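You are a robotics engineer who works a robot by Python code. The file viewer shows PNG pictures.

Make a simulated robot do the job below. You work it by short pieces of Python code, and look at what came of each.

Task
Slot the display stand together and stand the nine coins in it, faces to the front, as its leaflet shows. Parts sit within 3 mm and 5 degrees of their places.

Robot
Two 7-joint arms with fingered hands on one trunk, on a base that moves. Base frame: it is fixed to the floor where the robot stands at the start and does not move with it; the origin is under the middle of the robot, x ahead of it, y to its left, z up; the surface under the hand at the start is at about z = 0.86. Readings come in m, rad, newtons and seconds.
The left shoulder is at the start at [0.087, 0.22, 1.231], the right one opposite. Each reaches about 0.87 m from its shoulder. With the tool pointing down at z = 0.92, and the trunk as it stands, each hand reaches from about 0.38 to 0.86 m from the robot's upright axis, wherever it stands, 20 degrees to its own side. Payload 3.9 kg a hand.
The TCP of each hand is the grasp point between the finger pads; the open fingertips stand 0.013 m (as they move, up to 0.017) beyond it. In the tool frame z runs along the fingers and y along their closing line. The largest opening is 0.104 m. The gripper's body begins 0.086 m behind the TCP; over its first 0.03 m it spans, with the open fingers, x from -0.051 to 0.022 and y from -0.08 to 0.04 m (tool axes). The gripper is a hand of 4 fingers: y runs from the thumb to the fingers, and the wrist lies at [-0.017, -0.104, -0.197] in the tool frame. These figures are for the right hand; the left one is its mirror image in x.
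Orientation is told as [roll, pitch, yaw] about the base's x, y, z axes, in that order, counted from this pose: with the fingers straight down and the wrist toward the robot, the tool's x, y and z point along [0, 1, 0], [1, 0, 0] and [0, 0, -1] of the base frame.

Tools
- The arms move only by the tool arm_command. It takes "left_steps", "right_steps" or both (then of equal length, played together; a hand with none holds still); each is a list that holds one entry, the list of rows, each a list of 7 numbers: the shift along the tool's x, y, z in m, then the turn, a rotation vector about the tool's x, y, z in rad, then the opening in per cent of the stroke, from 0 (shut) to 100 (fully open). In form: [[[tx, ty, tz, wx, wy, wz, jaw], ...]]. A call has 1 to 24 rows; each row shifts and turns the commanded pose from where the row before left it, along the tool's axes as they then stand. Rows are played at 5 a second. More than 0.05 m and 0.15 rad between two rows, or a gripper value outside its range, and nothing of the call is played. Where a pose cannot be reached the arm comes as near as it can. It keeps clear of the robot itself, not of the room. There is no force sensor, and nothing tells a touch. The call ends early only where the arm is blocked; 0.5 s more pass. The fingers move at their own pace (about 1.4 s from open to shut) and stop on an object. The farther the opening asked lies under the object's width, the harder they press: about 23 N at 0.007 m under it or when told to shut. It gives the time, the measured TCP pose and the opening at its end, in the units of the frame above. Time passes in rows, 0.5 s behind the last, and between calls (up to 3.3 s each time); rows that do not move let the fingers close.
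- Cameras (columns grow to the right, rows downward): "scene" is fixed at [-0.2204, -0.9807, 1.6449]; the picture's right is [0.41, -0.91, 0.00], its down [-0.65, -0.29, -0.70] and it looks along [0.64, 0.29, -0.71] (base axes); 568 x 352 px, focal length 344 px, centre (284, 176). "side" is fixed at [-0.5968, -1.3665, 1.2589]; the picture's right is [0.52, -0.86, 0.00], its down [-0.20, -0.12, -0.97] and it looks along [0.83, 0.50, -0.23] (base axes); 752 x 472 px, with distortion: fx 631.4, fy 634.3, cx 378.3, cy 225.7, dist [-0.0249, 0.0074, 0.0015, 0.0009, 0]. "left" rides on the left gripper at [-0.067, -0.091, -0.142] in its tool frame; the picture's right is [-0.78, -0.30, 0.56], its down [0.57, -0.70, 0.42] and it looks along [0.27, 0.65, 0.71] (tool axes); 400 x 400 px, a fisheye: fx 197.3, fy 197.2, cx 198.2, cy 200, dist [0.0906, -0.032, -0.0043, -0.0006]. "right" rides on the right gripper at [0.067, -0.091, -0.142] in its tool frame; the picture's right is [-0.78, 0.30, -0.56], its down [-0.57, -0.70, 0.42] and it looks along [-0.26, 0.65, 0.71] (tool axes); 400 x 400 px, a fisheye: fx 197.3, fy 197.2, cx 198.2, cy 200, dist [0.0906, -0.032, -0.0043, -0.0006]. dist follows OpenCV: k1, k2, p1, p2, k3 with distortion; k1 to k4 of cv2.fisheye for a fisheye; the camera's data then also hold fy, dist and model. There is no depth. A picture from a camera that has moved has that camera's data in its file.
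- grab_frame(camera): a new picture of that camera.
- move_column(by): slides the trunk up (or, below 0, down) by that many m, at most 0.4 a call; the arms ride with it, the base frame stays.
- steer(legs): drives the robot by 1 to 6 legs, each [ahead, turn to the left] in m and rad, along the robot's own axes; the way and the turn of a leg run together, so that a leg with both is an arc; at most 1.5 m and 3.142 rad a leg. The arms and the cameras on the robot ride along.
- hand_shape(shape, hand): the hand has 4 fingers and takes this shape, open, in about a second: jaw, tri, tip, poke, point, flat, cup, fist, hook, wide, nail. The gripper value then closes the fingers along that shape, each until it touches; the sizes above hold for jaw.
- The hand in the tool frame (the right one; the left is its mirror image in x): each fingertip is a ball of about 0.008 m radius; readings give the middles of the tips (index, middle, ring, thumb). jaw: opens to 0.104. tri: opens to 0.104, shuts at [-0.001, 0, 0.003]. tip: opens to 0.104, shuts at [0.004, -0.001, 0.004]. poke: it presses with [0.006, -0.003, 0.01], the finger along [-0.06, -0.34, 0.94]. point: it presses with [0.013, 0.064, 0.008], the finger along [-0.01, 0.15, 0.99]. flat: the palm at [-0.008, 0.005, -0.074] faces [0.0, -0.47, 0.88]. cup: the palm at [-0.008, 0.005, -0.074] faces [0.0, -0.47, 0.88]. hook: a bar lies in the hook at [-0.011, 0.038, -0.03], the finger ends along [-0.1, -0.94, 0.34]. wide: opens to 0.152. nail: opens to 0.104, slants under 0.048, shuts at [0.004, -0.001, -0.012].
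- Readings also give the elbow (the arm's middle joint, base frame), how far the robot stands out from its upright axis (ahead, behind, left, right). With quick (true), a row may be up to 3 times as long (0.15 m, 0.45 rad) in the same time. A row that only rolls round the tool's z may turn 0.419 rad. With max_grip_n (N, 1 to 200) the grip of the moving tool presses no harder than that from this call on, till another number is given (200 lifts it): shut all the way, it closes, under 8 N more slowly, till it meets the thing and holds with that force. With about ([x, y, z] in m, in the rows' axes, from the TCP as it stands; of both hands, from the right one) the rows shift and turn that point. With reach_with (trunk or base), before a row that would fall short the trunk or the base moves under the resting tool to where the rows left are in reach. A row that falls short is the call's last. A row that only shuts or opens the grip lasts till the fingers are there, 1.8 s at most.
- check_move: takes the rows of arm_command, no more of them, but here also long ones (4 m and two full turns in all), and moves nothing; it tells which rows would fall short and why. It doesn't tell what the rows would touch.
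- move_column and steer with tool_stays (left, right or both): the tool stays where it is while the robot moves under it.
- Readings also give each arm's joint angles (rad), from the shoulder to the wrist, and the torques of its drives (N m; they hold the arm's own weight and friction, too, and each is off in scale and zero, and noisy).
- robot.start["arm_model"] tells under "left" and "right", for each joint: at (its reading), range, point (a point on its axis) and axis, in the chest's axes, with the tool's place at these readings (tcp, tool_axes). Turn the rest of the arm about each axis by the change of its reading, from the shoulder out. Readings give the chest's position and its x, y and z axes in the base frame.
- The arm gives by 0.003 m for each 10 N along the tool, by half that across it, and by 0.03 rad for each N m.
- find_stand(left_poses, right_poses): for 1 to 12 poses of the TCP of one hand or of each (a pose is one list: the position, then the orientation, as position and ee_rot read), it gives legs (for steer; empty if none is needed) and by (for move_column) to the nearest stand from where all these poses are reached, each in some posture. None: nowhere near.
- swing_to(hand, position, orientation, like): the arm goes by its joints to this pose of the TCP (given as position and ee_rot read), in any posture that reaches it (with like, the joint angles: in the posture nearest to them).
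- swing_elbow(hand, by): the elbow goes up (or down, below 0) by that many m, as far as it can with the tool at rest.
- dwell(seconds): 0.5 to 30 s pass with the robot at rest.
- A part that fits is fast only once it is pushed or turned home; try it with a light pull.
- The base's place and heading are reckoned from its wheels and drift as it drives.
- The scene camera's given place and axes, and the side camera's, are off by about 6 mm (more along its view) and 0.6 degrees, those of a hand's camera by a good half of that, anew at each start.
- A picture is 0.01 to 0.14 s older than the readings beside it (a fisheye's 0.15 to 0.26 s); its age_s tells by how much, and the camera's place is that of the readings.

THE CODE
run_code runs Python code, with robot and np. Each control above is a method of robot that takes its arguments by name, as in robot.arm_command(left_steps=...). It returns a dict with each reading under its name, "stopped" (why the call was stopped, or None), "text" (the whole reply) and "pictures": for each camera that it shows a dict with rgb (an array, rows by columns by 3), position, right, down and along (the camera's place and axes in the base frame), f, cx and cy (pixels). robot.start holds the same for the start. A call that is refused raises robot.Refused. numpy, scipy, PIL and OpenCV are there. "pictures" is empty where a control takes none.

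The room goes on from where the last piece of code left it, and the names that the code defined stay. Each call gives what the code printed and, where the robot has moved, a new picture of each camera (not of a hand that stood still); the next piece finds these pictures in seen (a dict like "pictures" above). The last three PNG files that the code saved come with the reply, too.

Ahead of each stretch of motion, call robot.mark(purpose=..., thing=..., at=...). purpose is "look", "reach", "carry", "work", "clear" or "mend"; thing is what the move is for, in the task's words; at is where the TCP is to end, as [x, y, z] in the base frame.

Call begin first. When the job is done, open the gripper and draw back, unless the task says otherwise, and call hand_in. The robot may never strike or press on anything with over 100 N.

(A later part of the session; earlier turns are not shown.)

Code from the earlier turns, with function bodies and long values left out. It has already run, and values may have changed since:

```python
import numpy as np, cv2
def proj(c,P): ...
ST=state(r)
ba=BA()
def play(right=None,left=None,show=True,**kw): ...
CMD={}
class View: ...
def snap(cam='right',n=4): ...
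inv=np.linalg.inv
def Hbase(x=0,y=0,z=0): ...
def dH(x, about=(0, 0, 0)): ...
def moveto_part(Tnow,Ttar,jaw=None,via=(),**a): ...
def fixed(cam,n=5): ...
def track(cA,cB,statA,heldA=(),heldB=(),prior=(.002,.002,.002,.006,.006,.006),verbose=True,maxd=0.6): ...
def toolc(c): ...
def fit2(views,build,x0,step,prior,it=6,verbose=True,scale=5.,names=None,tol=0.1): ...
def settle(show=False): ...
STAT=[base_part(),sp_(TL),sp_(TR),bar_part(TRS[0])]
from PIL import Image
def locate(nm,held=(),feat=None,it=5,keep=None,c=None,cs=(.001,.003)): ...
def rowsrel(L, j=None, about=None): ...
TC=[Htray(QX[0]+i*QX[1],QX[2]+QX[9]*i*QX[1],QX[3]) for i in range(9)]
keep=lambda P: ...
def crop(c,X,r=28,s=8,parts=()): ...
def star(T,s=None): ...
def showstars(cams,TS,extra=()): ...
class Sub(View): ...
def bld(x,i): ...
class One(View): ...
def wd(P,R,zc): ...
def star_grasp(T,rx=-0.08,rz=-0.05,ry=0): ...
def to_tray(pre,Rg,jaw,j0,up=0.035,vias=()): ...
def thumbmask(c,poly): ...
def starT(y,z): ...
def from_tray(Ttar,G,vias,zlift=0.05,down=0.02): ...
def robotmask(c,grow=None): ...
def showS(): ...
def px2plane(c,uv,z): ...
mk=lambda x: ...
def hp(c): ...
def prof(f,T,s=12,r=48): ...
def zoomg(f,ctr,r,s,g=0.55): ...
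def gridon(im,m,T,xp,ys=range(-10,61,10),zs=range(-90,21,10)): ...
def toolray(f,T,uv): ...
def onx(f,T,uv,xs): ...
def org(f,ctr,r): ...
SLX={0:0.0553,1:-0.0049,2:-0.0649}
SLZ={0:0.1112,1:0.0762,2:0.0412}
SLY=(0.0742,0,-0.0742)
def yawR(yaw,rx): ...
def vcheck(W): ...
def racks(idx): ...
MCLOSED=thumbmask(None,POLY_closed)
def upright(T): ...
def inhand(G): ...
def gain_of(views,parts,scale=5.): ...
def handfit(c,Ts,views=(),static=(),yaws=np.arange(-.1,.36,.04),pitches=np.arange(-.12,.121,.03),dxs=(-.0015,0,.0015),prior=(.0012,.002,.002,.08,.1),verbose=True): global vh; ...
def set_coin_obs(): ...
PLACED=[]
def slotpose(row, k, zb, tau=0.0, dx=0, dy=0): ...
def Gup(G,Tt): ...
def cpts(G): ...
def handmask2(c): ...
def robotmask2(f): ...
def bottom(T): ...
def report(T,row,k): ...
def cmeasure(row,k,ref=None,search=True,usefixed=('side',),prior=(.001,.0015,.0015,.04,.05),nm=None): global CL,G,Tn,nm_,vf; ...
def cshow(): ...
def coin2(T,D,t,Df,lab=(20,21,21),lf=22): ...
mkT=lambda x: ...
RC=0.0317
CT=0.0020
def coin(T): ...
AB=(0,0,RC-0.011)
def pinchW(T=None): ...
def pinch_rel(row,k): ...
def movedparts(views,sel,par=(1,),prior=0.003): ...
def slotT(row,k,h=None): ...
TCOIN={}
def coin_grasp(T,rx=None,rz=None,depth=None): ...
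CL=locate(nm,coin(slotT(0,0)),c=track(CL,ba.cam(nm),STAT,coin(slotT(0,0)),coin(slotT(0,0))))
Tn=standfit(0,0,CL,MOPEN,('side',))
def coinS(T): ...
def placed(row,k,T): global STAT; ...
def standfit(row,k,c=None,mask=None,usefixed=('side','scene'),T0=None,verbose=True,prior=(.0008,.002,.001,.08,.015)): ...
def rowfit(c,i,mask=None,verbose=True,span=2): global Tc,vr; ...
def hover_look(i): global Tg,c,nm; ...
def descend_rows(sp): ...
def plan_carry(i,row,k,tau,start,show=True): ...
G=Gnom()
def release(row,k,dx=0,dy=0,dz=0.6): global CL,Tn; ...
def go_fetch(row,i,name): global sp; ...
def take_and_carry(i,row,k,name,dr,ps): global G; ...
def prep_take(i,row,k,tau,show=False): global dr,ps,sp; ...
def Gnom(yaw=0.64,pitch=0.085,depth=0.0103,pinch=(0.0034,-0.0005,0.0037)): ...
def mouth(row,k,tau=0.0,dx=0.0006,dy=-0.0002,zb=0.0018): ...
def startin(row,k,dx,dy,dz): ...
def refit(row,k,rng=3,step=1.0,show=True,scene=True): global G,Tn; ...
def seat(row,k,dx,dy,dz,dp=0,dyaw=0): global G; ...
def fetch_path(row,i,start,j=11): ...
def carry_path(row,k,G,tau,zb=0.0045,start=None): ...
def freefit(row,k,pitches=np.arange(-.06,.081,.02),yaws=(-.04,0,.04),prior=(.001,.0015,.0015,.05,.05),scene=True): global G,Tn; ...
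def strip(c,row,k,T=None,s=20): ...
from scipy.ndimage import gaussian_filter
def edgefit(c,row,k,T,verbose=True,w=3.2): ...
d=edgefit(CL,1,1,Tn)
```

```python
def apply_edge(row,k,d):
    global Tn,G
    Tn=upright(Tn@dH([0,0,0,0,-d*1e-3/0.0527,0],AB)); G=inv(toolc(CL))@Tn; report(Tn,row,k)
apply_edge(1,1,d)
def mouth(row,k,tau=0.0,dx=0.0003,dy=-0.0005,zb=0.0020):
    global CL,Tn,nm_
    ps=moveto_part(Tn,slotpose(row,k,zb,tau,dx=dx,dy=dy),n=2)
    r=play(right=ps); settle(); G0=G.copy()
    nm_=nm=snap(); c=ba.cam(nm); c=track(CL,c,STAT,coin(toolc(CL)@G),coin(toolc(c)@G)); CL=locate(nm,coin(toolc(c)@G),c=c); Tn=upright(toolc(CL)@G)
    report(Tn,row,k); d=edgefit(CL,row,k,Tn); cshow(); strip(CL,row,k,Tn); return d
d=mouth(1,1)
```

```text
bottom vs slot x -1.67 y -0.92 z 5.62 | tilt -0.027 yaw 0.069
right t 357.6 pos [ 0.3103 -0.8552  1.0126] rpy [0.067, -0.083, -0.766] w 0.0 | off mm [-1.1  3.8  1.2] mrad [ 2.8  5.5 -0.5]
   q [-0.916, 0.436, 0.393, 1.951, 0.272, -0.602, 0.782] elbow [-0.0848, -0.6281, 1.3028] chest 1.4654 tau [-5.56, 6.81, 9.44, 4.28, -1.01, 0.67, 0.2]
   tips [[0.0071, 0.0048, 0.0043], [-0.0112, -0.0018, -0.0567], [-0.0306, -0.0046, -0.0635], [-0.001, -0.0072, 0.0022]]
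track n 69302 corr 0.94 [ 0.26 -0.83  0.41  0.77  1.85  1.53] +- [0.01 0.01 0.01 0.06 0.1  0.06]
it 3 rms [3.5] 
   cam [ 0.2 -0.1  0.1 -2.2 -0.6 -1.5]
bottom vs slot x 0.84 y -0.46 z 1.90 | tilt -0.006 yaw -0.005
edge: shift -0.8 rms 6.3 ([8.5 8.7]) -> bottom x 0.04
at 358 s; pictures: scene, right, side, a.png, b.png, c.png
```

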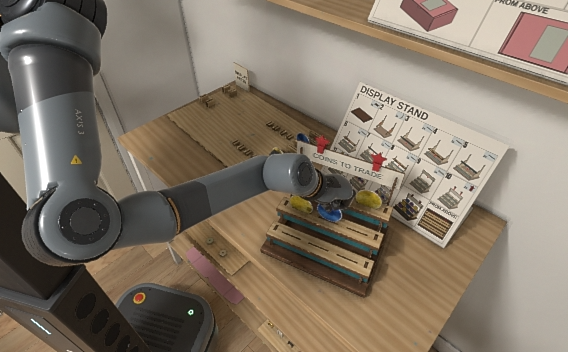

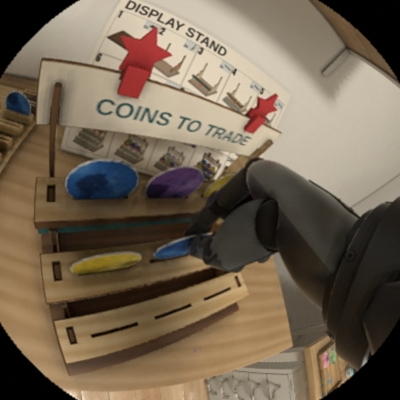

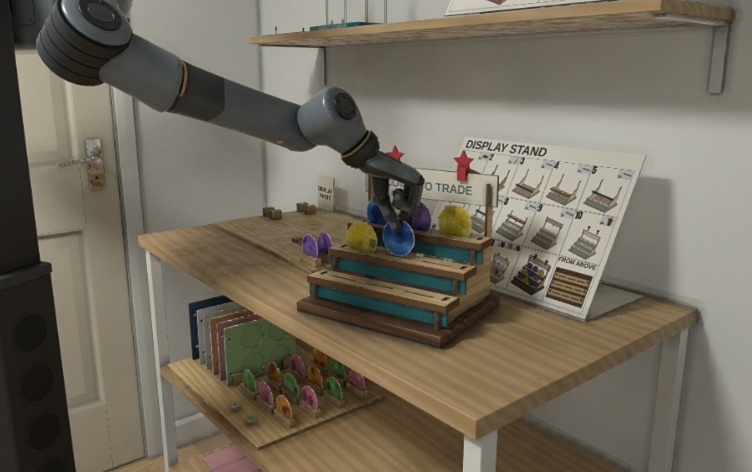

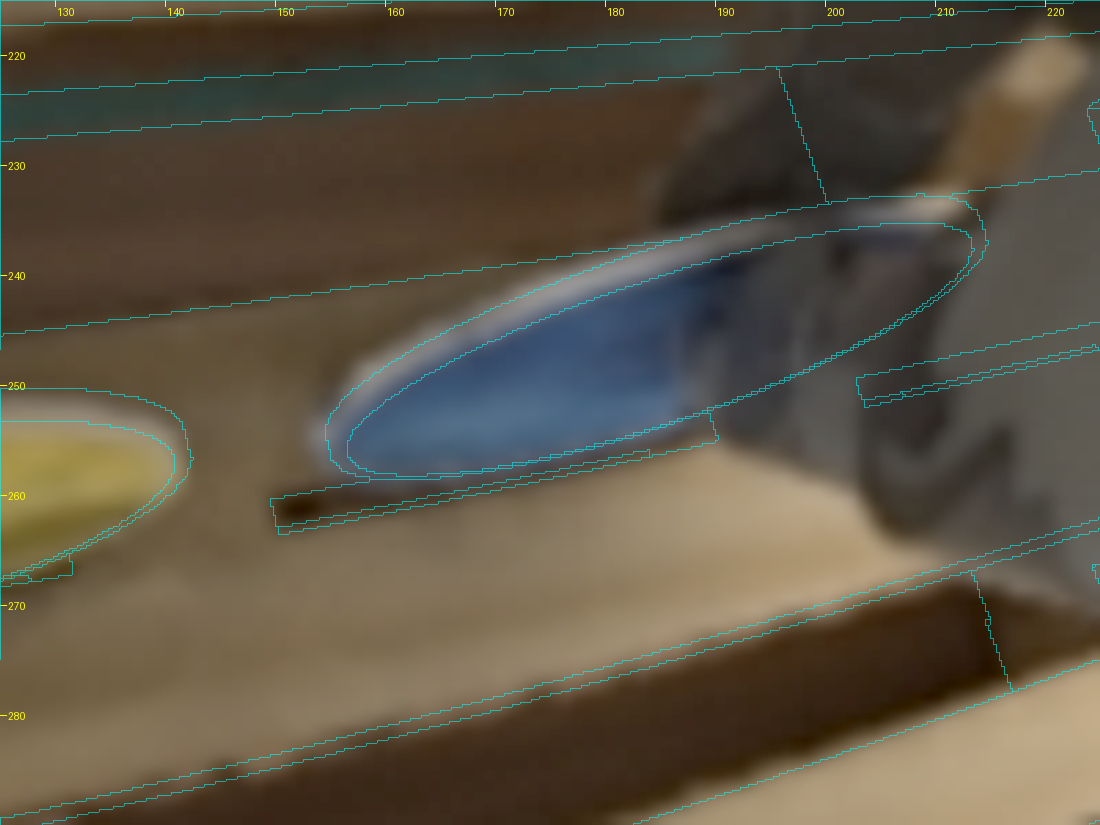

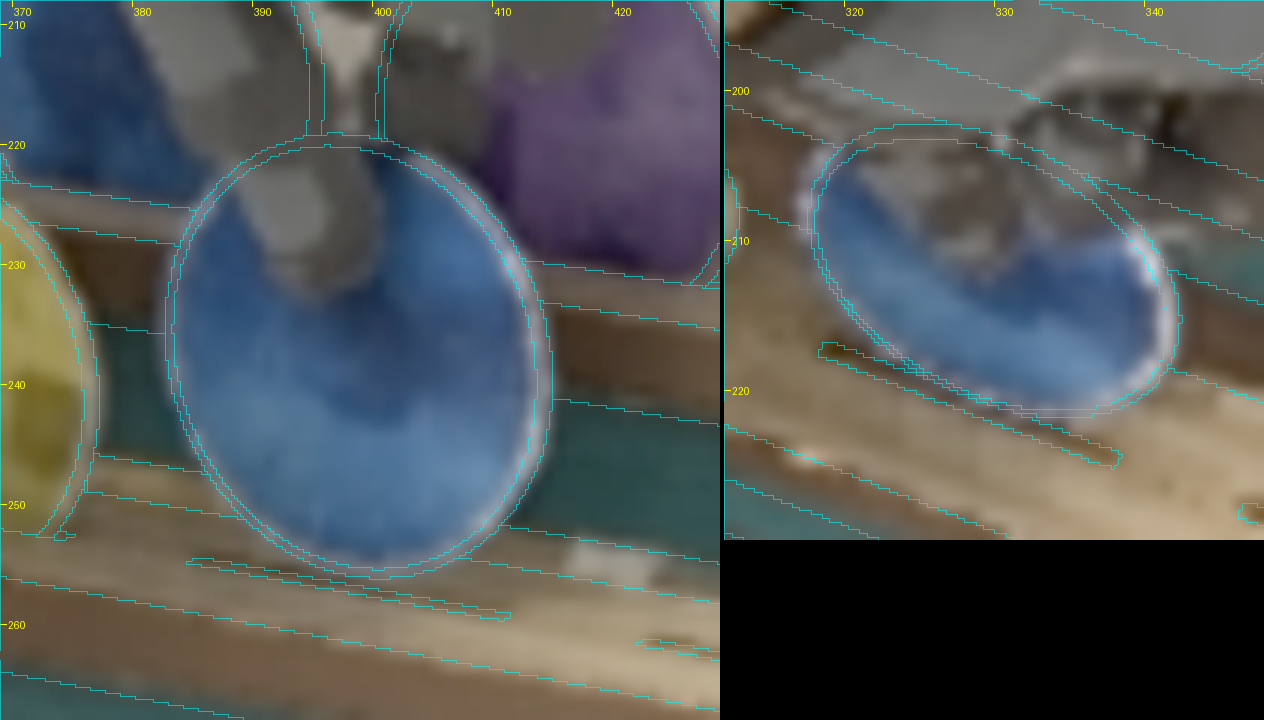

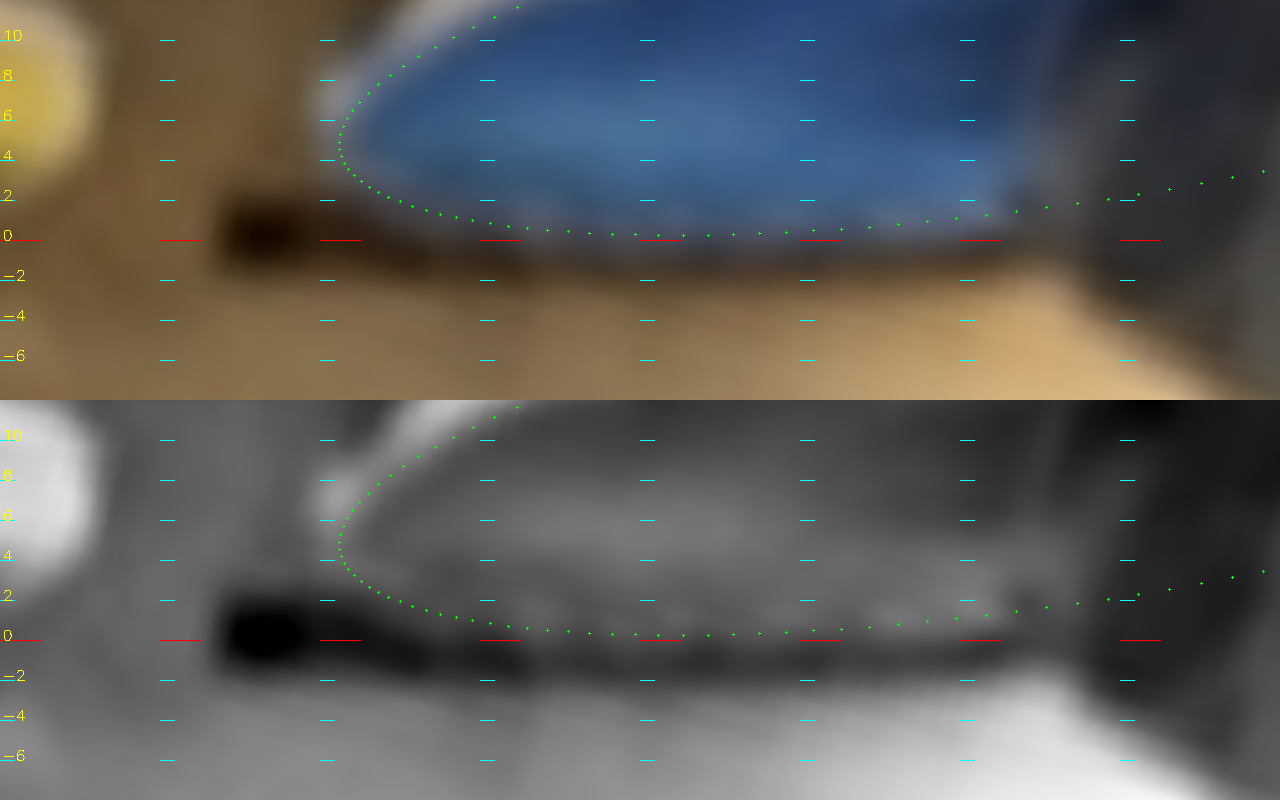

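```python
apply_edge(1,1,d)
def startin(row,k,dx,dy,dz=-4.5):
    global CL,Tn,nm_
    z0=bottom(Tn)[0][2]*1e3-SLZ[row]*1e3
    ps=rowsrel([(dx,dy,-max(z0-0.8,0)),(dx,dy,(dz-z0)*0.6),(dx,dy,dz-z0)])
    t0=np.array(ST['right_joint torques']); r=play(right=ps); settle(); print('dtau',np.round(np.array(ST['right_joint torques'])-t0,2))
    cmeasure(row,k,ref=CL,search=False,prior=(.0006,.0015,.003,.01,.03)); cshow()
startin(1,1,-0.1,-0.6)
```

```text
bottom vs slot x 0.04 y -0.46 z 1.91 | tilt -0.021 yaw -0.005
right t 359.0 pos [ 0.3104 -0.8568  1.0059] rpy [0.069, -0.086, -0.765] w 0.0 | off mm [-0.9  2.8  0.9] mrad [2.2 2.  0.7]
   q [-0.906, 0.431, 0.387, 1.934, 0.265, -0.59, 0.777] elbow [-0.0842, -0.6247, 1.2989] chest 1.4653 tau [-5.59, 6.54, 8.84, 4.28, -1.03, 0.66, 0.15]
   tips [[0.0072, 0.0045, 0.0041], [-0.0112, -0.0018, -0.0567], [-0.0306, -0.0046, -0.0635], [-0.001, -0.0072, 0.0022]]
dtau [ 0.01  0.19 -0.09 -0.03  0.01  0.    0.02]
track n 70322 corr 0.95 [-0.41 -1.47 -0.84 -0.57  0.39  0.43] +- [0.01 0.01 0.01 0.06 0.09 0.05]
it 1 rms [3.5] 
   cam [ 0.  -0.  -0.  -0.1  0.  -0.1]
pred bottom vs slot x -0.14 y -0.35 z -3.87 | tilt -0.021 yaw -0.004
coarse [0. 0. 0. 0. 0.]
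it 3 rms [3.2, 4.2] 0.06(0.14) 0.35(0.18) 0.46(0.17) -13.83(4.99) -10.58(6.46)
bottom vs slot x 0.66 y -0.01 z -3.42 | tilt -0.008 yaw -0.015
normal in tool [0.636 0.763 0.116] yaw 0.695 pitch 0.116 pinch in coin [-1.2  2.  20.7]
at 359 s; pictures: scene, right, side, a.png, b.png
```

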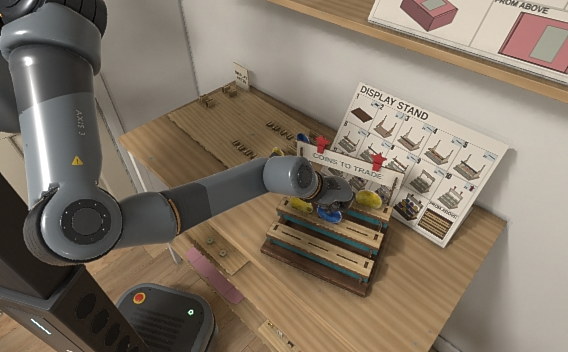

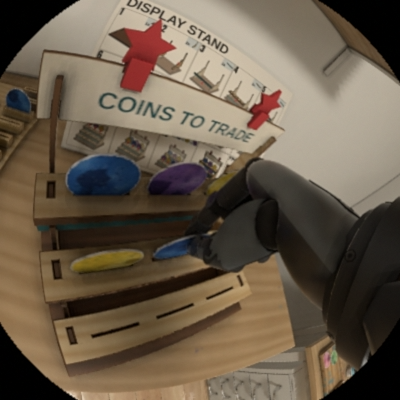

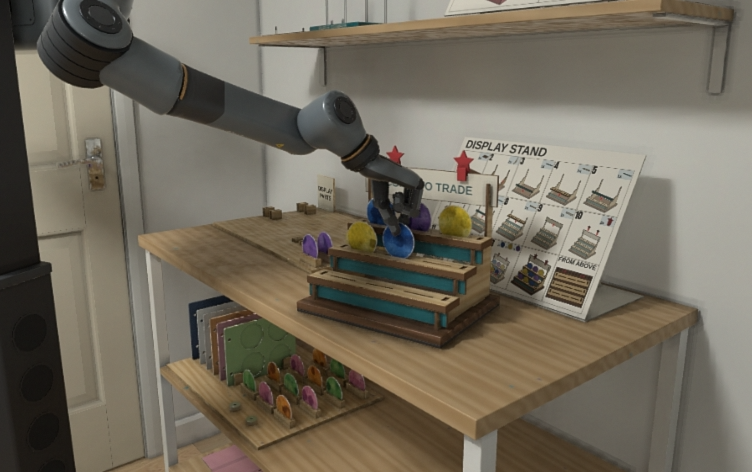

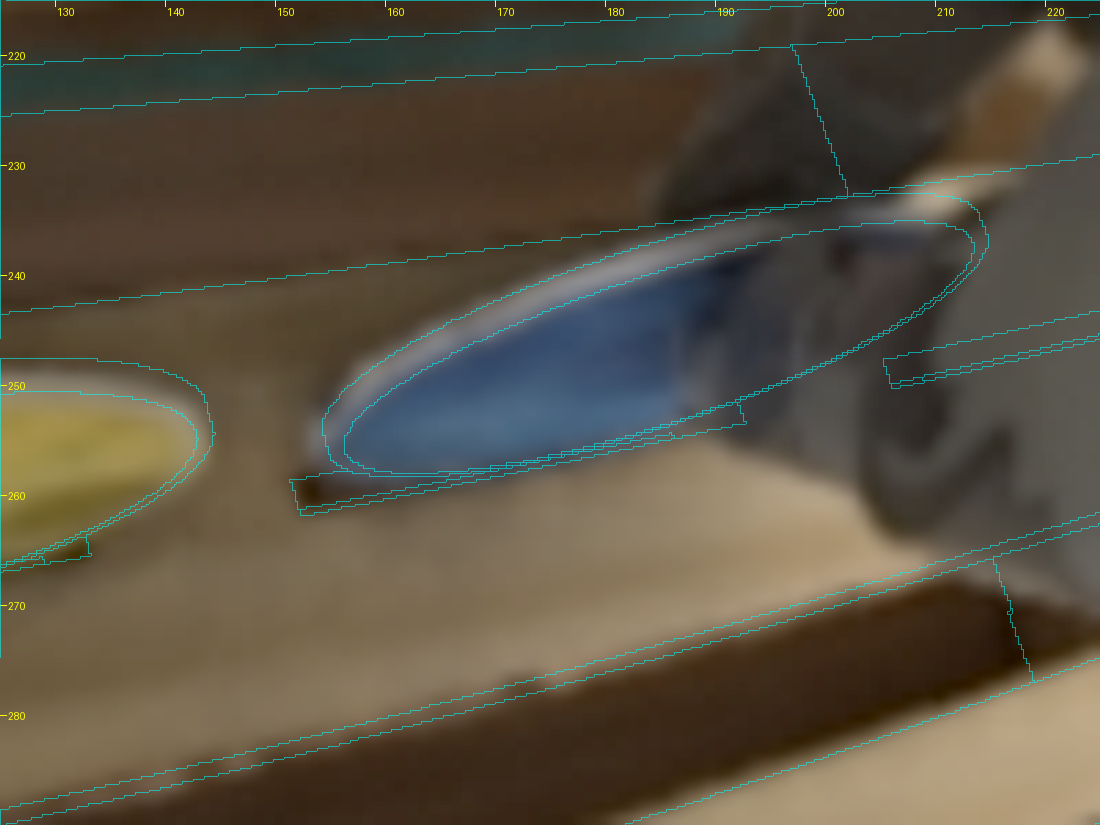

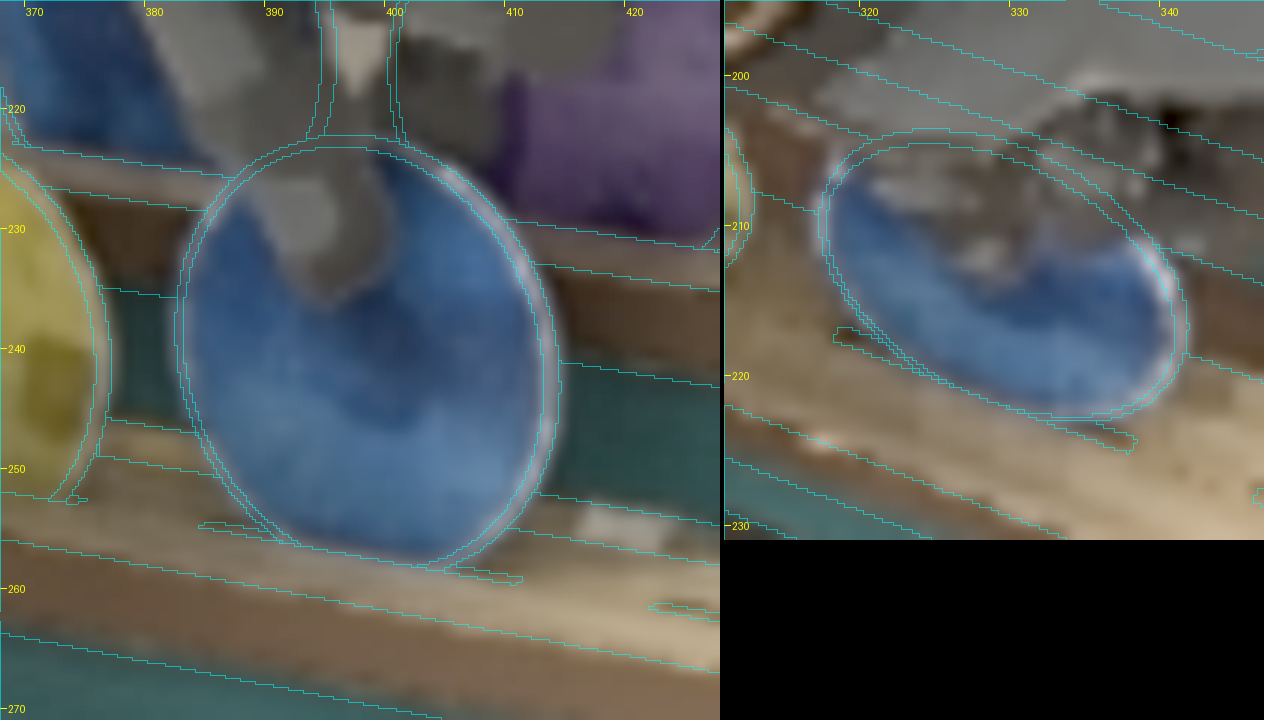

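```python
seat(1,1,-0.9,-1.0,-8.4,0,0)
```

```text
right t 360.2 pos [ 0.3094 -0.8581  0.9988] rpy [0.069, -0.086, -0.765] w 0.0 | off mm [-0.9  2.4  2.2] mrad [2.2 2.  0.7]
   q [-0.894, 0.424, 0.38, 1.908, 0.258, -0.574, 0.771] elbow [-0.0821, -0.6247, 1.294] chest 1.4654 tau [-6.9, 6.42, 8.43, 4.11, -0.96, 0.58, 0.12]
   tips [[0.0074, 0.0049, 0.0041], [-0.0112, -0.0018, -0.0567], [-0.0306, -0.0046, -0.0635], [-0.001, -0.0072, 0.0022]]
track n 70722 corr 0.94 [ 0.31 -1.1   0.51 -0.64 -0.9   0.19] +- [0.01 0.01 0.01 0.07 0.09 0.06]
it 1 rms [3.7] 
   cam [ 0.   0.  -0.   0.3  0.1  0.1]
pred bottom vs slot x -0.12 y -1.40 z -11.18 | tilt -0.003 yaw -0.015
coarse [0. 0. 0. 0. 0.]
it 3 rms [3.1, 4.4] -0.00(0.15) 0.31(0.21) 0.56(0.23) -41.09(4.66) 21.44(7.43)
bottom vs slot x 2.04 y -1.09 z -10.58 | tilt 0.038 yaw 0.007
normal in tool [0.655 0.752 0.071] yaw 0.717 pitch 0.071 pinch in coin [-1.   1.7 20.2]
at 361 s; pictures: scene, right, side, a.png, b.png
```

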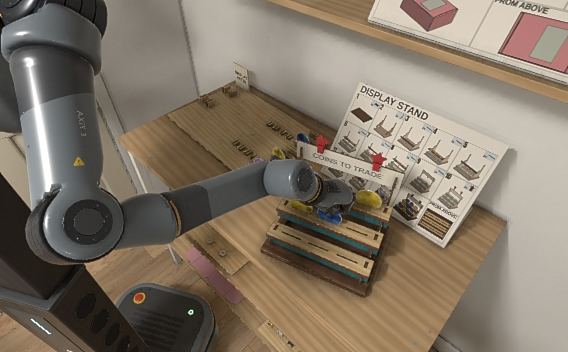

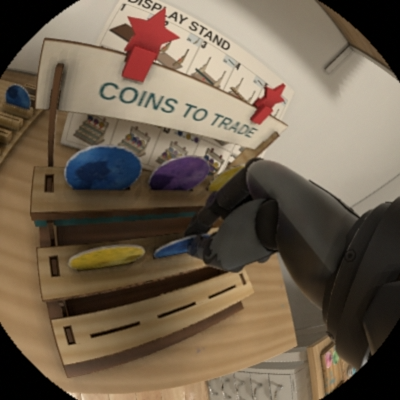

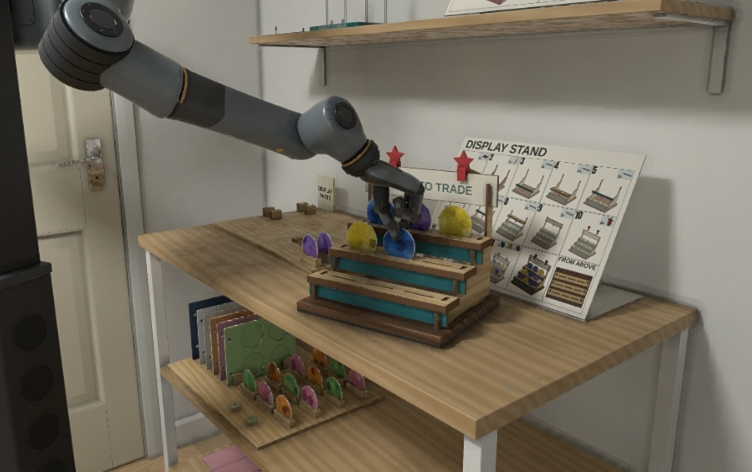

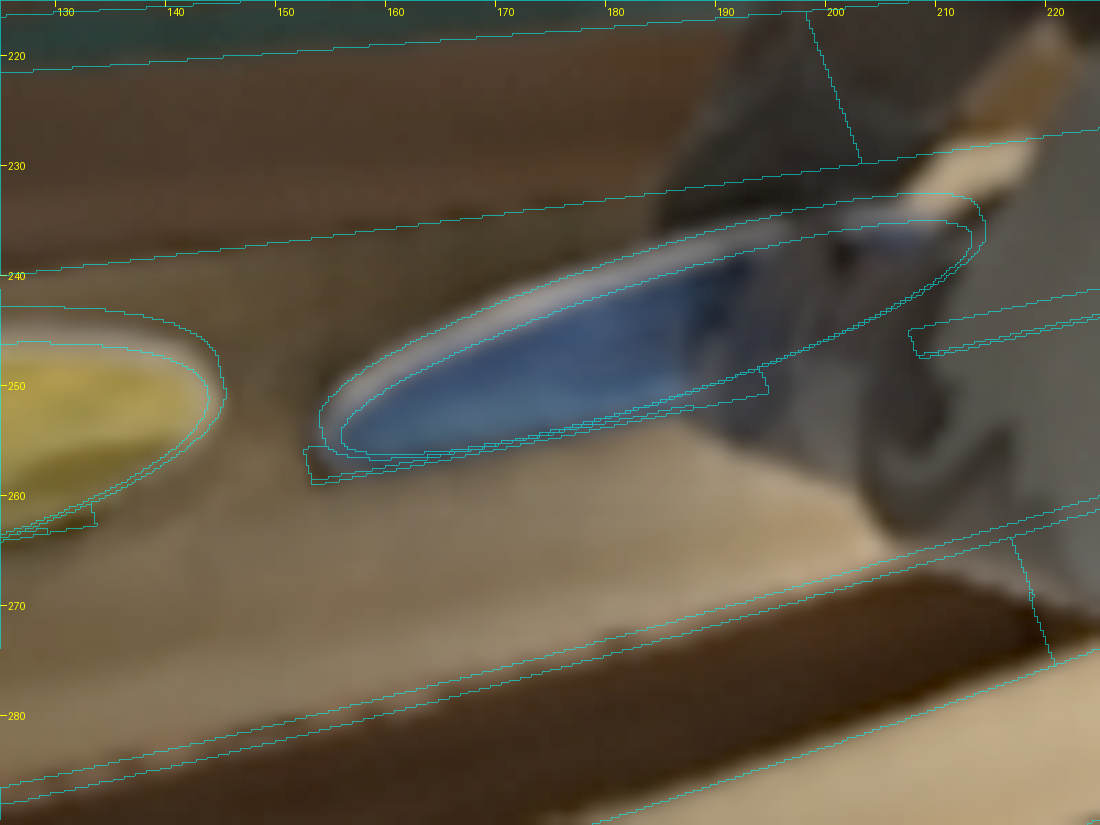

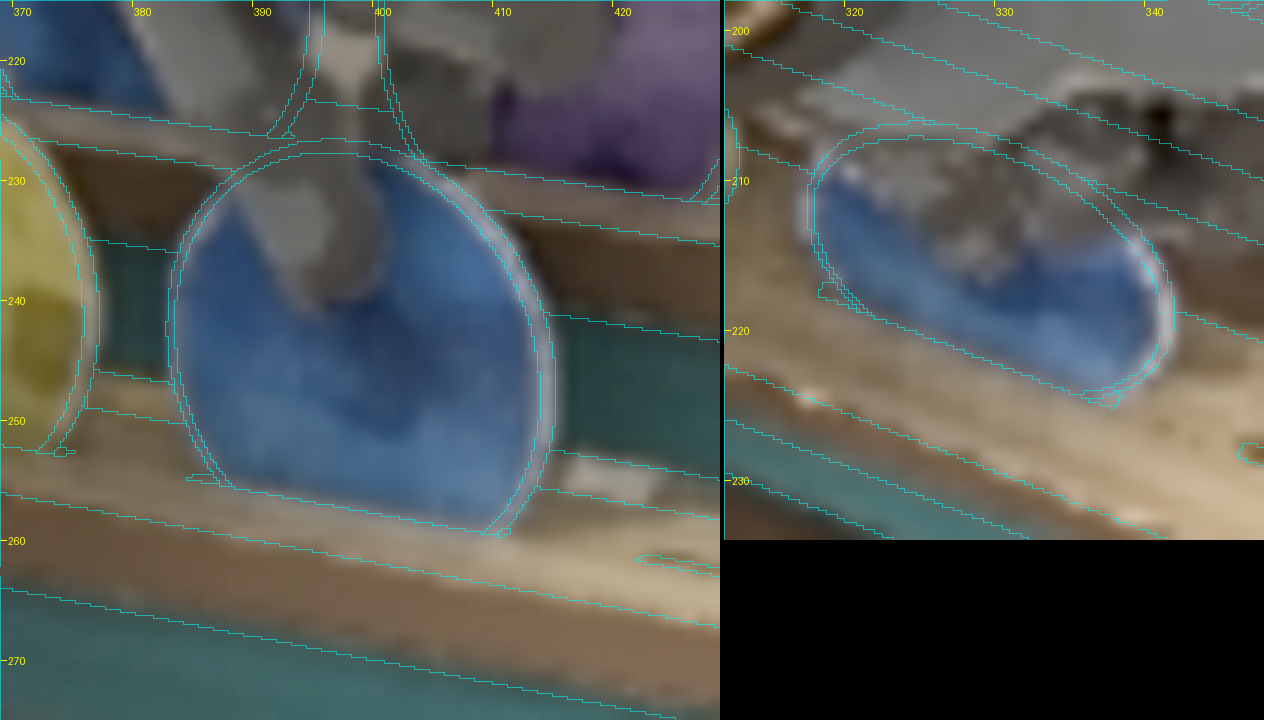

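```python
robot.mark(purpose='clear',thing='blue coin',at=list(map(float,CMD['right'][0]+[0,0,0.034])))
release(1,1,dz=0.0)
placed(1,1,Tn)
ps=go_fetch(1,1,'purple coin')
```

```text
right t 362.5 pos [ 0.309  -0.8579  0.9984] rpy [0.069, -0.086, -0.765] w 0.0112 | off mm [-1.3  2.6  1.8] mrad [2.2 2.  0.7]
   q [-0.894, 0.424, 0.38, 1.908, 0.258, -0.572, 0.771] elbow [-0.0808, -0.6252, 1.2958] chest 1.4653 tau [-6.14, 7.2, 8.97, 4.46, -0.95, 0.63, 0.16]
   tips [[0.0075, 0.0133, 0.0042], [-0.011, -0.0037, -0.046], [-0.0307, -0.0073, -0.0537], [0.0008, -0.0134, 0.0028]]
track n 72399 corr 0.99 [ 0.22 -1.17  0.55 -0.42 -0.66  0.42] +- [0.01 0.01 0.01 0.06 0.07 0.05]
it 2 rms [3.6] 
   cam [-0.   0.   0.   0.5 -0.4  0.2]
it 7 rms [2.9, 4.1] 1.68(0.20) -1.20(0.17) 1.32(0.19) -27.45(4.39) 3.64(5.42)
coin 1 1 centre off mm [ 0.97 -1.2   1.31] bottom vs slot x 1.84 y -1.20 z -10.68 | tilt 0.027 yaw 0.004
rows 10 near: {'hand/coinS11': (13, 1), 'hand/coinS10': (13, 3), 'hand/coin1': (10, 10), 'hand/coin1b': (19, 10)}
   min wrist-shoulder 0.328 max 0.421
12 every row is in reach
right fingertips at the last pose, as
at 363 s; pictures: scene, right, side, a.png, b.png
```

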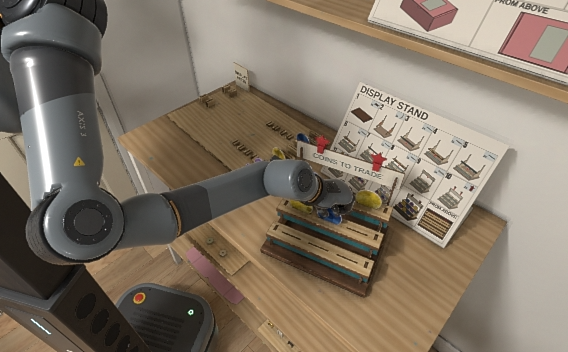

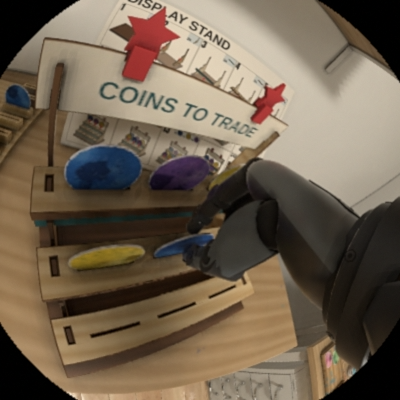

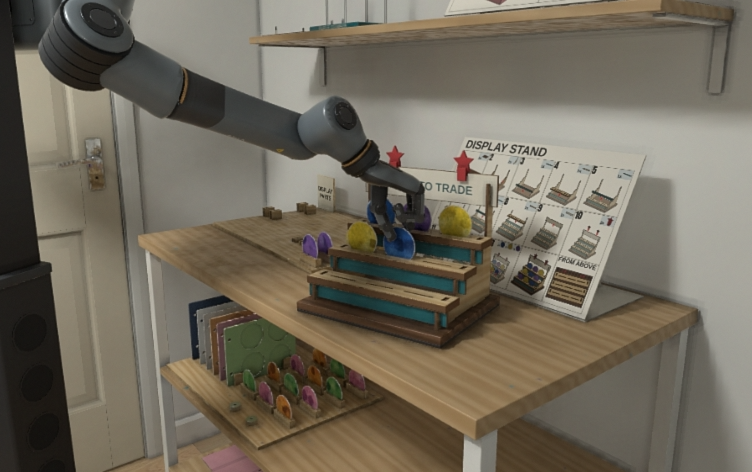

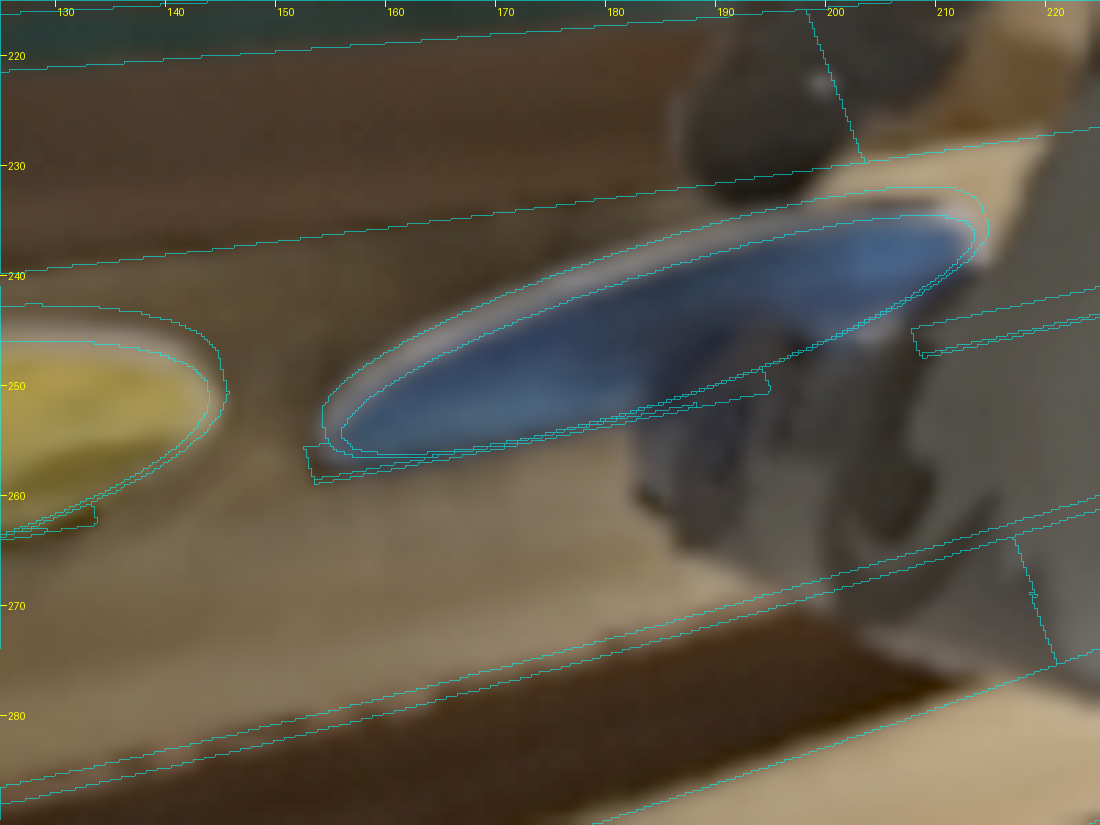

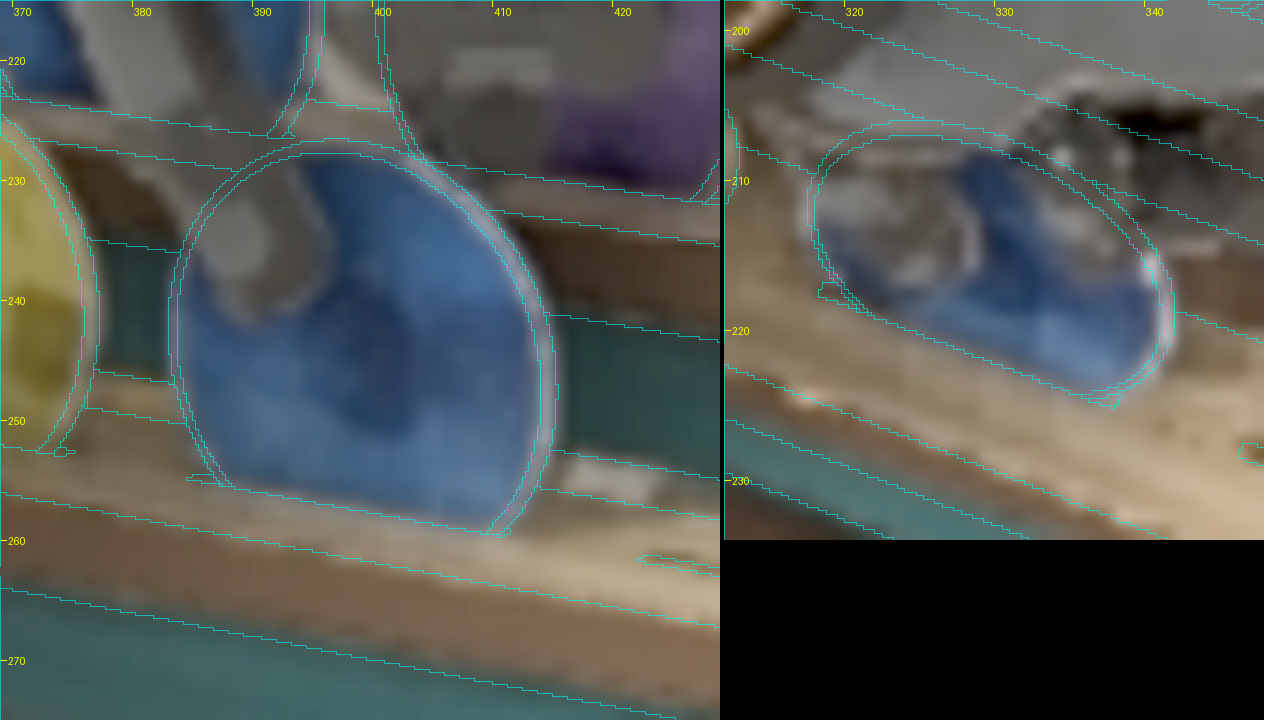

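```python
robot.mark(purpose='reach',thing='purple coin',at=list(map(float,coin_grasp(TC[1])[0])))
r=play(right=ps); settle()
prep_take(1,1,2,0.0)
for kk in PLACED[3:]: TCOIN[kk]=standfit(*kk,verbose=False)
placed(1,1,TCOIN[(1,1)])
```

```text
right t 365.9 pos [ 0.4696 -0.5884  0.9555] rpy [0.042, -0.066, -0.96] w 0.0117 | off mm [-0.7  3.2  1. ] mrad [-0.1 -3.4 -0.5]
   q [-0.375, 0.234, -0.222, 1.803, -0.559, -1.208, 1.48] elbow [0.0457, -0.5621, 1.1947] chest 1.4649 tau [4.23, 1.63, 3.33, 6.08, -1.38, 0.33, 0.19]
   tips [[0.0075, 0.0133, 0.0042], [-0.011, -0.0037, -0.046], [-0.0307, -0.0073, -0.0537], [0.0008, -0.0134, 0.0028]]
coarse [-2. -2.  0.]
it 7 rms [2.9] -0.18(0.07) 0.72(0.14) -0.94(0.18) 6.53(2.86) 0.04(0.33) 5.11(8.24)
pinch in coin: seen [ 1.2  2.5 55.5] cmd [ 4.8 -0.8 53.6]  want z 21.2
rows 13 near: {'part/shelf2': (4, 13), 'part/step2L': (19, 6), 'hand/coinS11': (17, 10), 'part/coinS11': (13, 13)}
   min wrist-shoulder 0.32 max 0.484
16 every row is in reach
right fingertips at the last pose, as now bent (base frame): [[0.321, -0.933, 
coin 1 0 centre off mm [0.16 0.56 0.97] bottom vs slot x 0.20 y 0.56 z -11.03 | tilt 0.001 yaw -0.005
coin 1 1 centre off mm [ 0.23 -1.55  1.04] bottom vs slot x 0.11 y -1.55 z -10.96 | tilt -0.004 yaw 0.000
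at 366 s; pictures: scene, right, side, a.png
```

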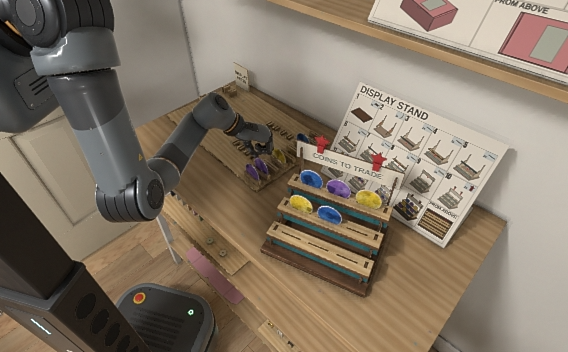

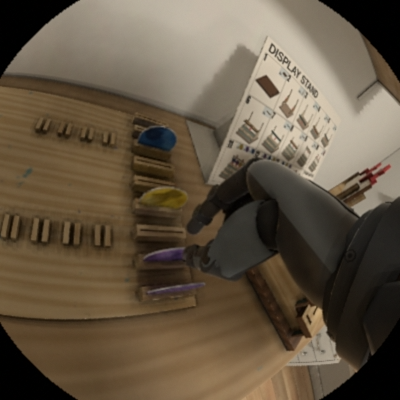

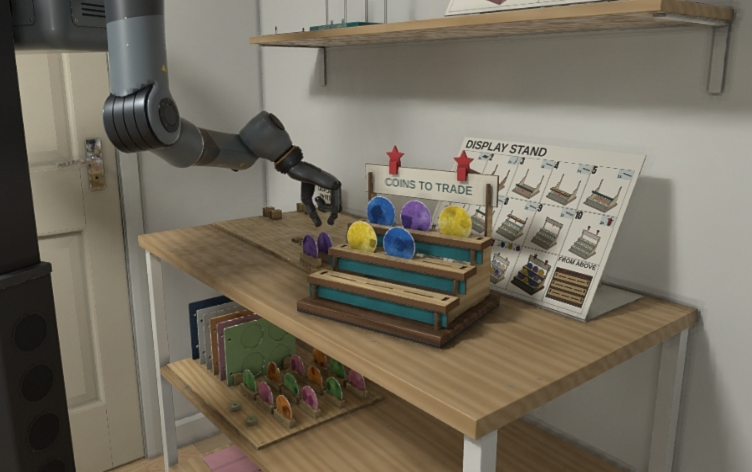

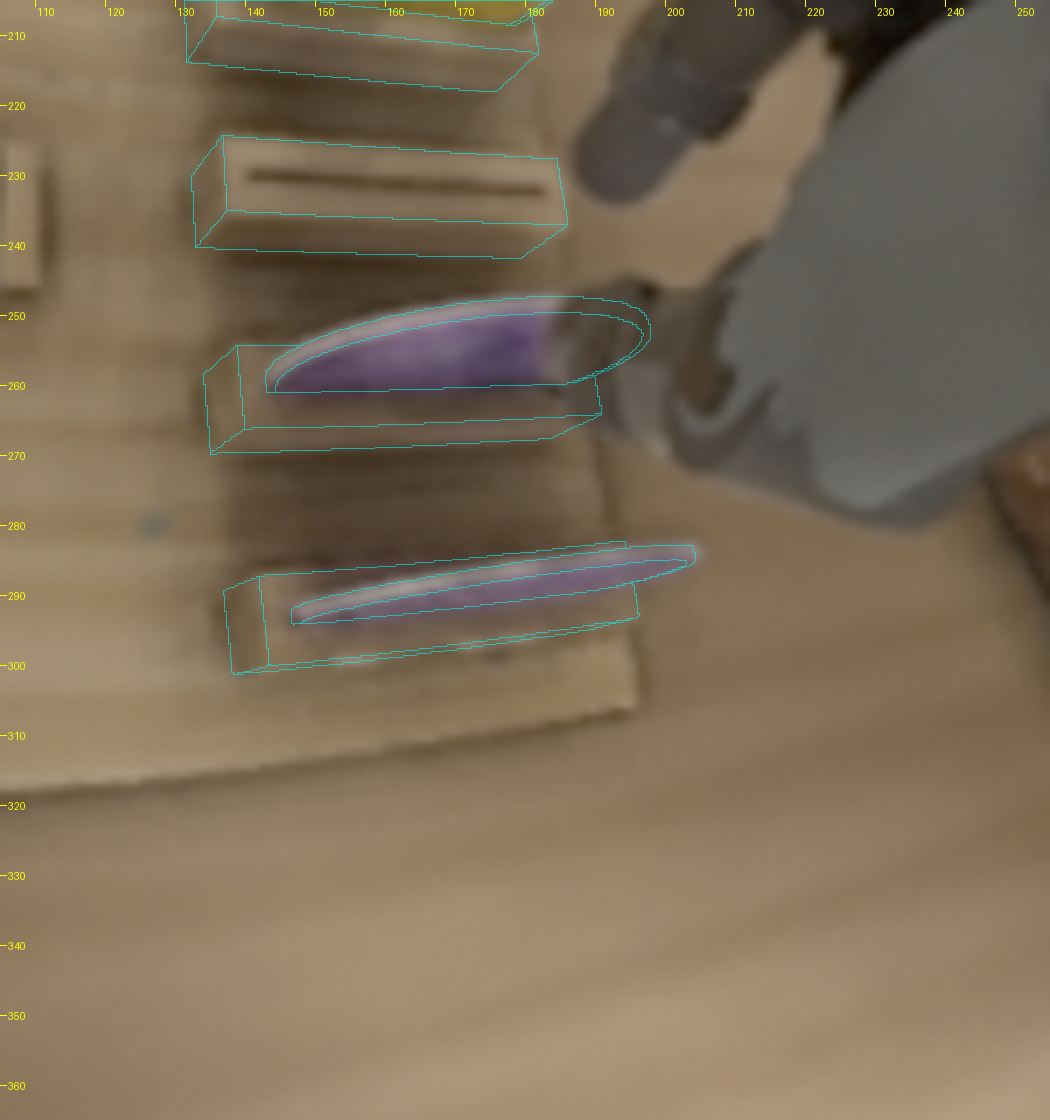

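```python
sp=np.array([0.0010,0.0016,0.0540]); dr=descend_rows(sp); st=(dr[-1][0],dr[-1][1],0)
ps=plan_carry(1,1,2,0.0,st,show=False)
take_and_carry(1,1,2,'purple coin',dr,ps)
freefit(1,2); d=edgefit(CL,1,2,Tn); cshow(); _=strip(CL,1,2,Tn)
```

```text
rows 13 near: {'part/shelf2': (4, 13), 'part/step2L': (19, 6), 'hand/coinS11': (17, 10), 'part/coinS11': (13, 13)}
   min wrist-shoulder 0.32 max 0.484
right t 368.6 pos [ 0.4671 -0.5889  0.9235] rpy [0.04, -0.067, -0.957] w 0.0 | off mm [-1.7  3.8  1.8] mrad [-2.1 -2.4  2.4]
   q [-0.365, 0.225, -0.225, 1.695, -0.588, -1.129, 1.538] elbow [0.0474, -0.5571, 1.1913] chest 1.4668 tau [4.74, 2.09, 2.76, 5.58, -1.22, 0.21, 0.16]
   tips [[0.0062, 0.0045, 0.0043], [-0.011, -0.0042, -0.0468], [-0.0304, -0.0072, -0.0546], [0.0003, -0.0094, 0.0021]]
right t 372.5 pos [ 0.3073 -0.9321  1.0147] rpy [0.046, -0.067, -0.69] w 0.0 | off mm [ 0.1  1.3 -0.3] mrad [-3.   4.   4.7]
   q [-0.956, 0.733, 0.398, 1.738, 0.59, -0.44, 0.689] elbow [-0.0615, -0.694, 1.3472] chest 1.4657 tau [-5.85, 8.44, 11.04, 2.94, -0.93, 0.63, 0.18]
   tips [[0.0068, 0.0031, 0.0036], [-0.0107, -0.0018, -0.0569], [-0.03, -0.0039, -0.065], [-0.001, -0.008, 0.0029]]
it 5 rms [3.9] 
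   cam [ 0.1 -1.1  0.6  1.  -2.7  1.6]
pred bottom vs slot x 1.50 y -0.35 z 4.44 | tilt -0.001 yaw 0.006
coarse [ 0.  0.  0. 60. 40.]
it 3 rms [3.1, 3.8] -1.11(0.14) -0.15(0.14) 0.85(0.14) 35.41(5.22) 7.94(6.58)
bottom vs slot x -1.46 y -0.52 z 5.33 | tilt -0.036 yaw 0.014
normal in tool [0.599 0.792 0.12 ] yaw 0.648 pitch 0.120 pinch in coin [-0.8  1.7 20.8]
coarse [0. 0. 0.]
it 3 rms [3.3, 4.3, 4.4] 0.01(0.14) 0.04(0.13) 0.14(0.15) -1.50(4.80) 1.14(6.33)
bottom vs slot x -1.36 y -0.48 z 5.47 | tilt -0.035 yaw 0.015
normal in tool [0.6   0.791 0.119] yaw 0.649 pitch 0.119 pinch in coin [-0.8  1.7 20.7]
edge: shift -0.3 rms 4.0 ([6.1 7.5]) -> bottom x -1.66
at 373 s; pictures: scene, right, side, a.png, b.png, c.png
```

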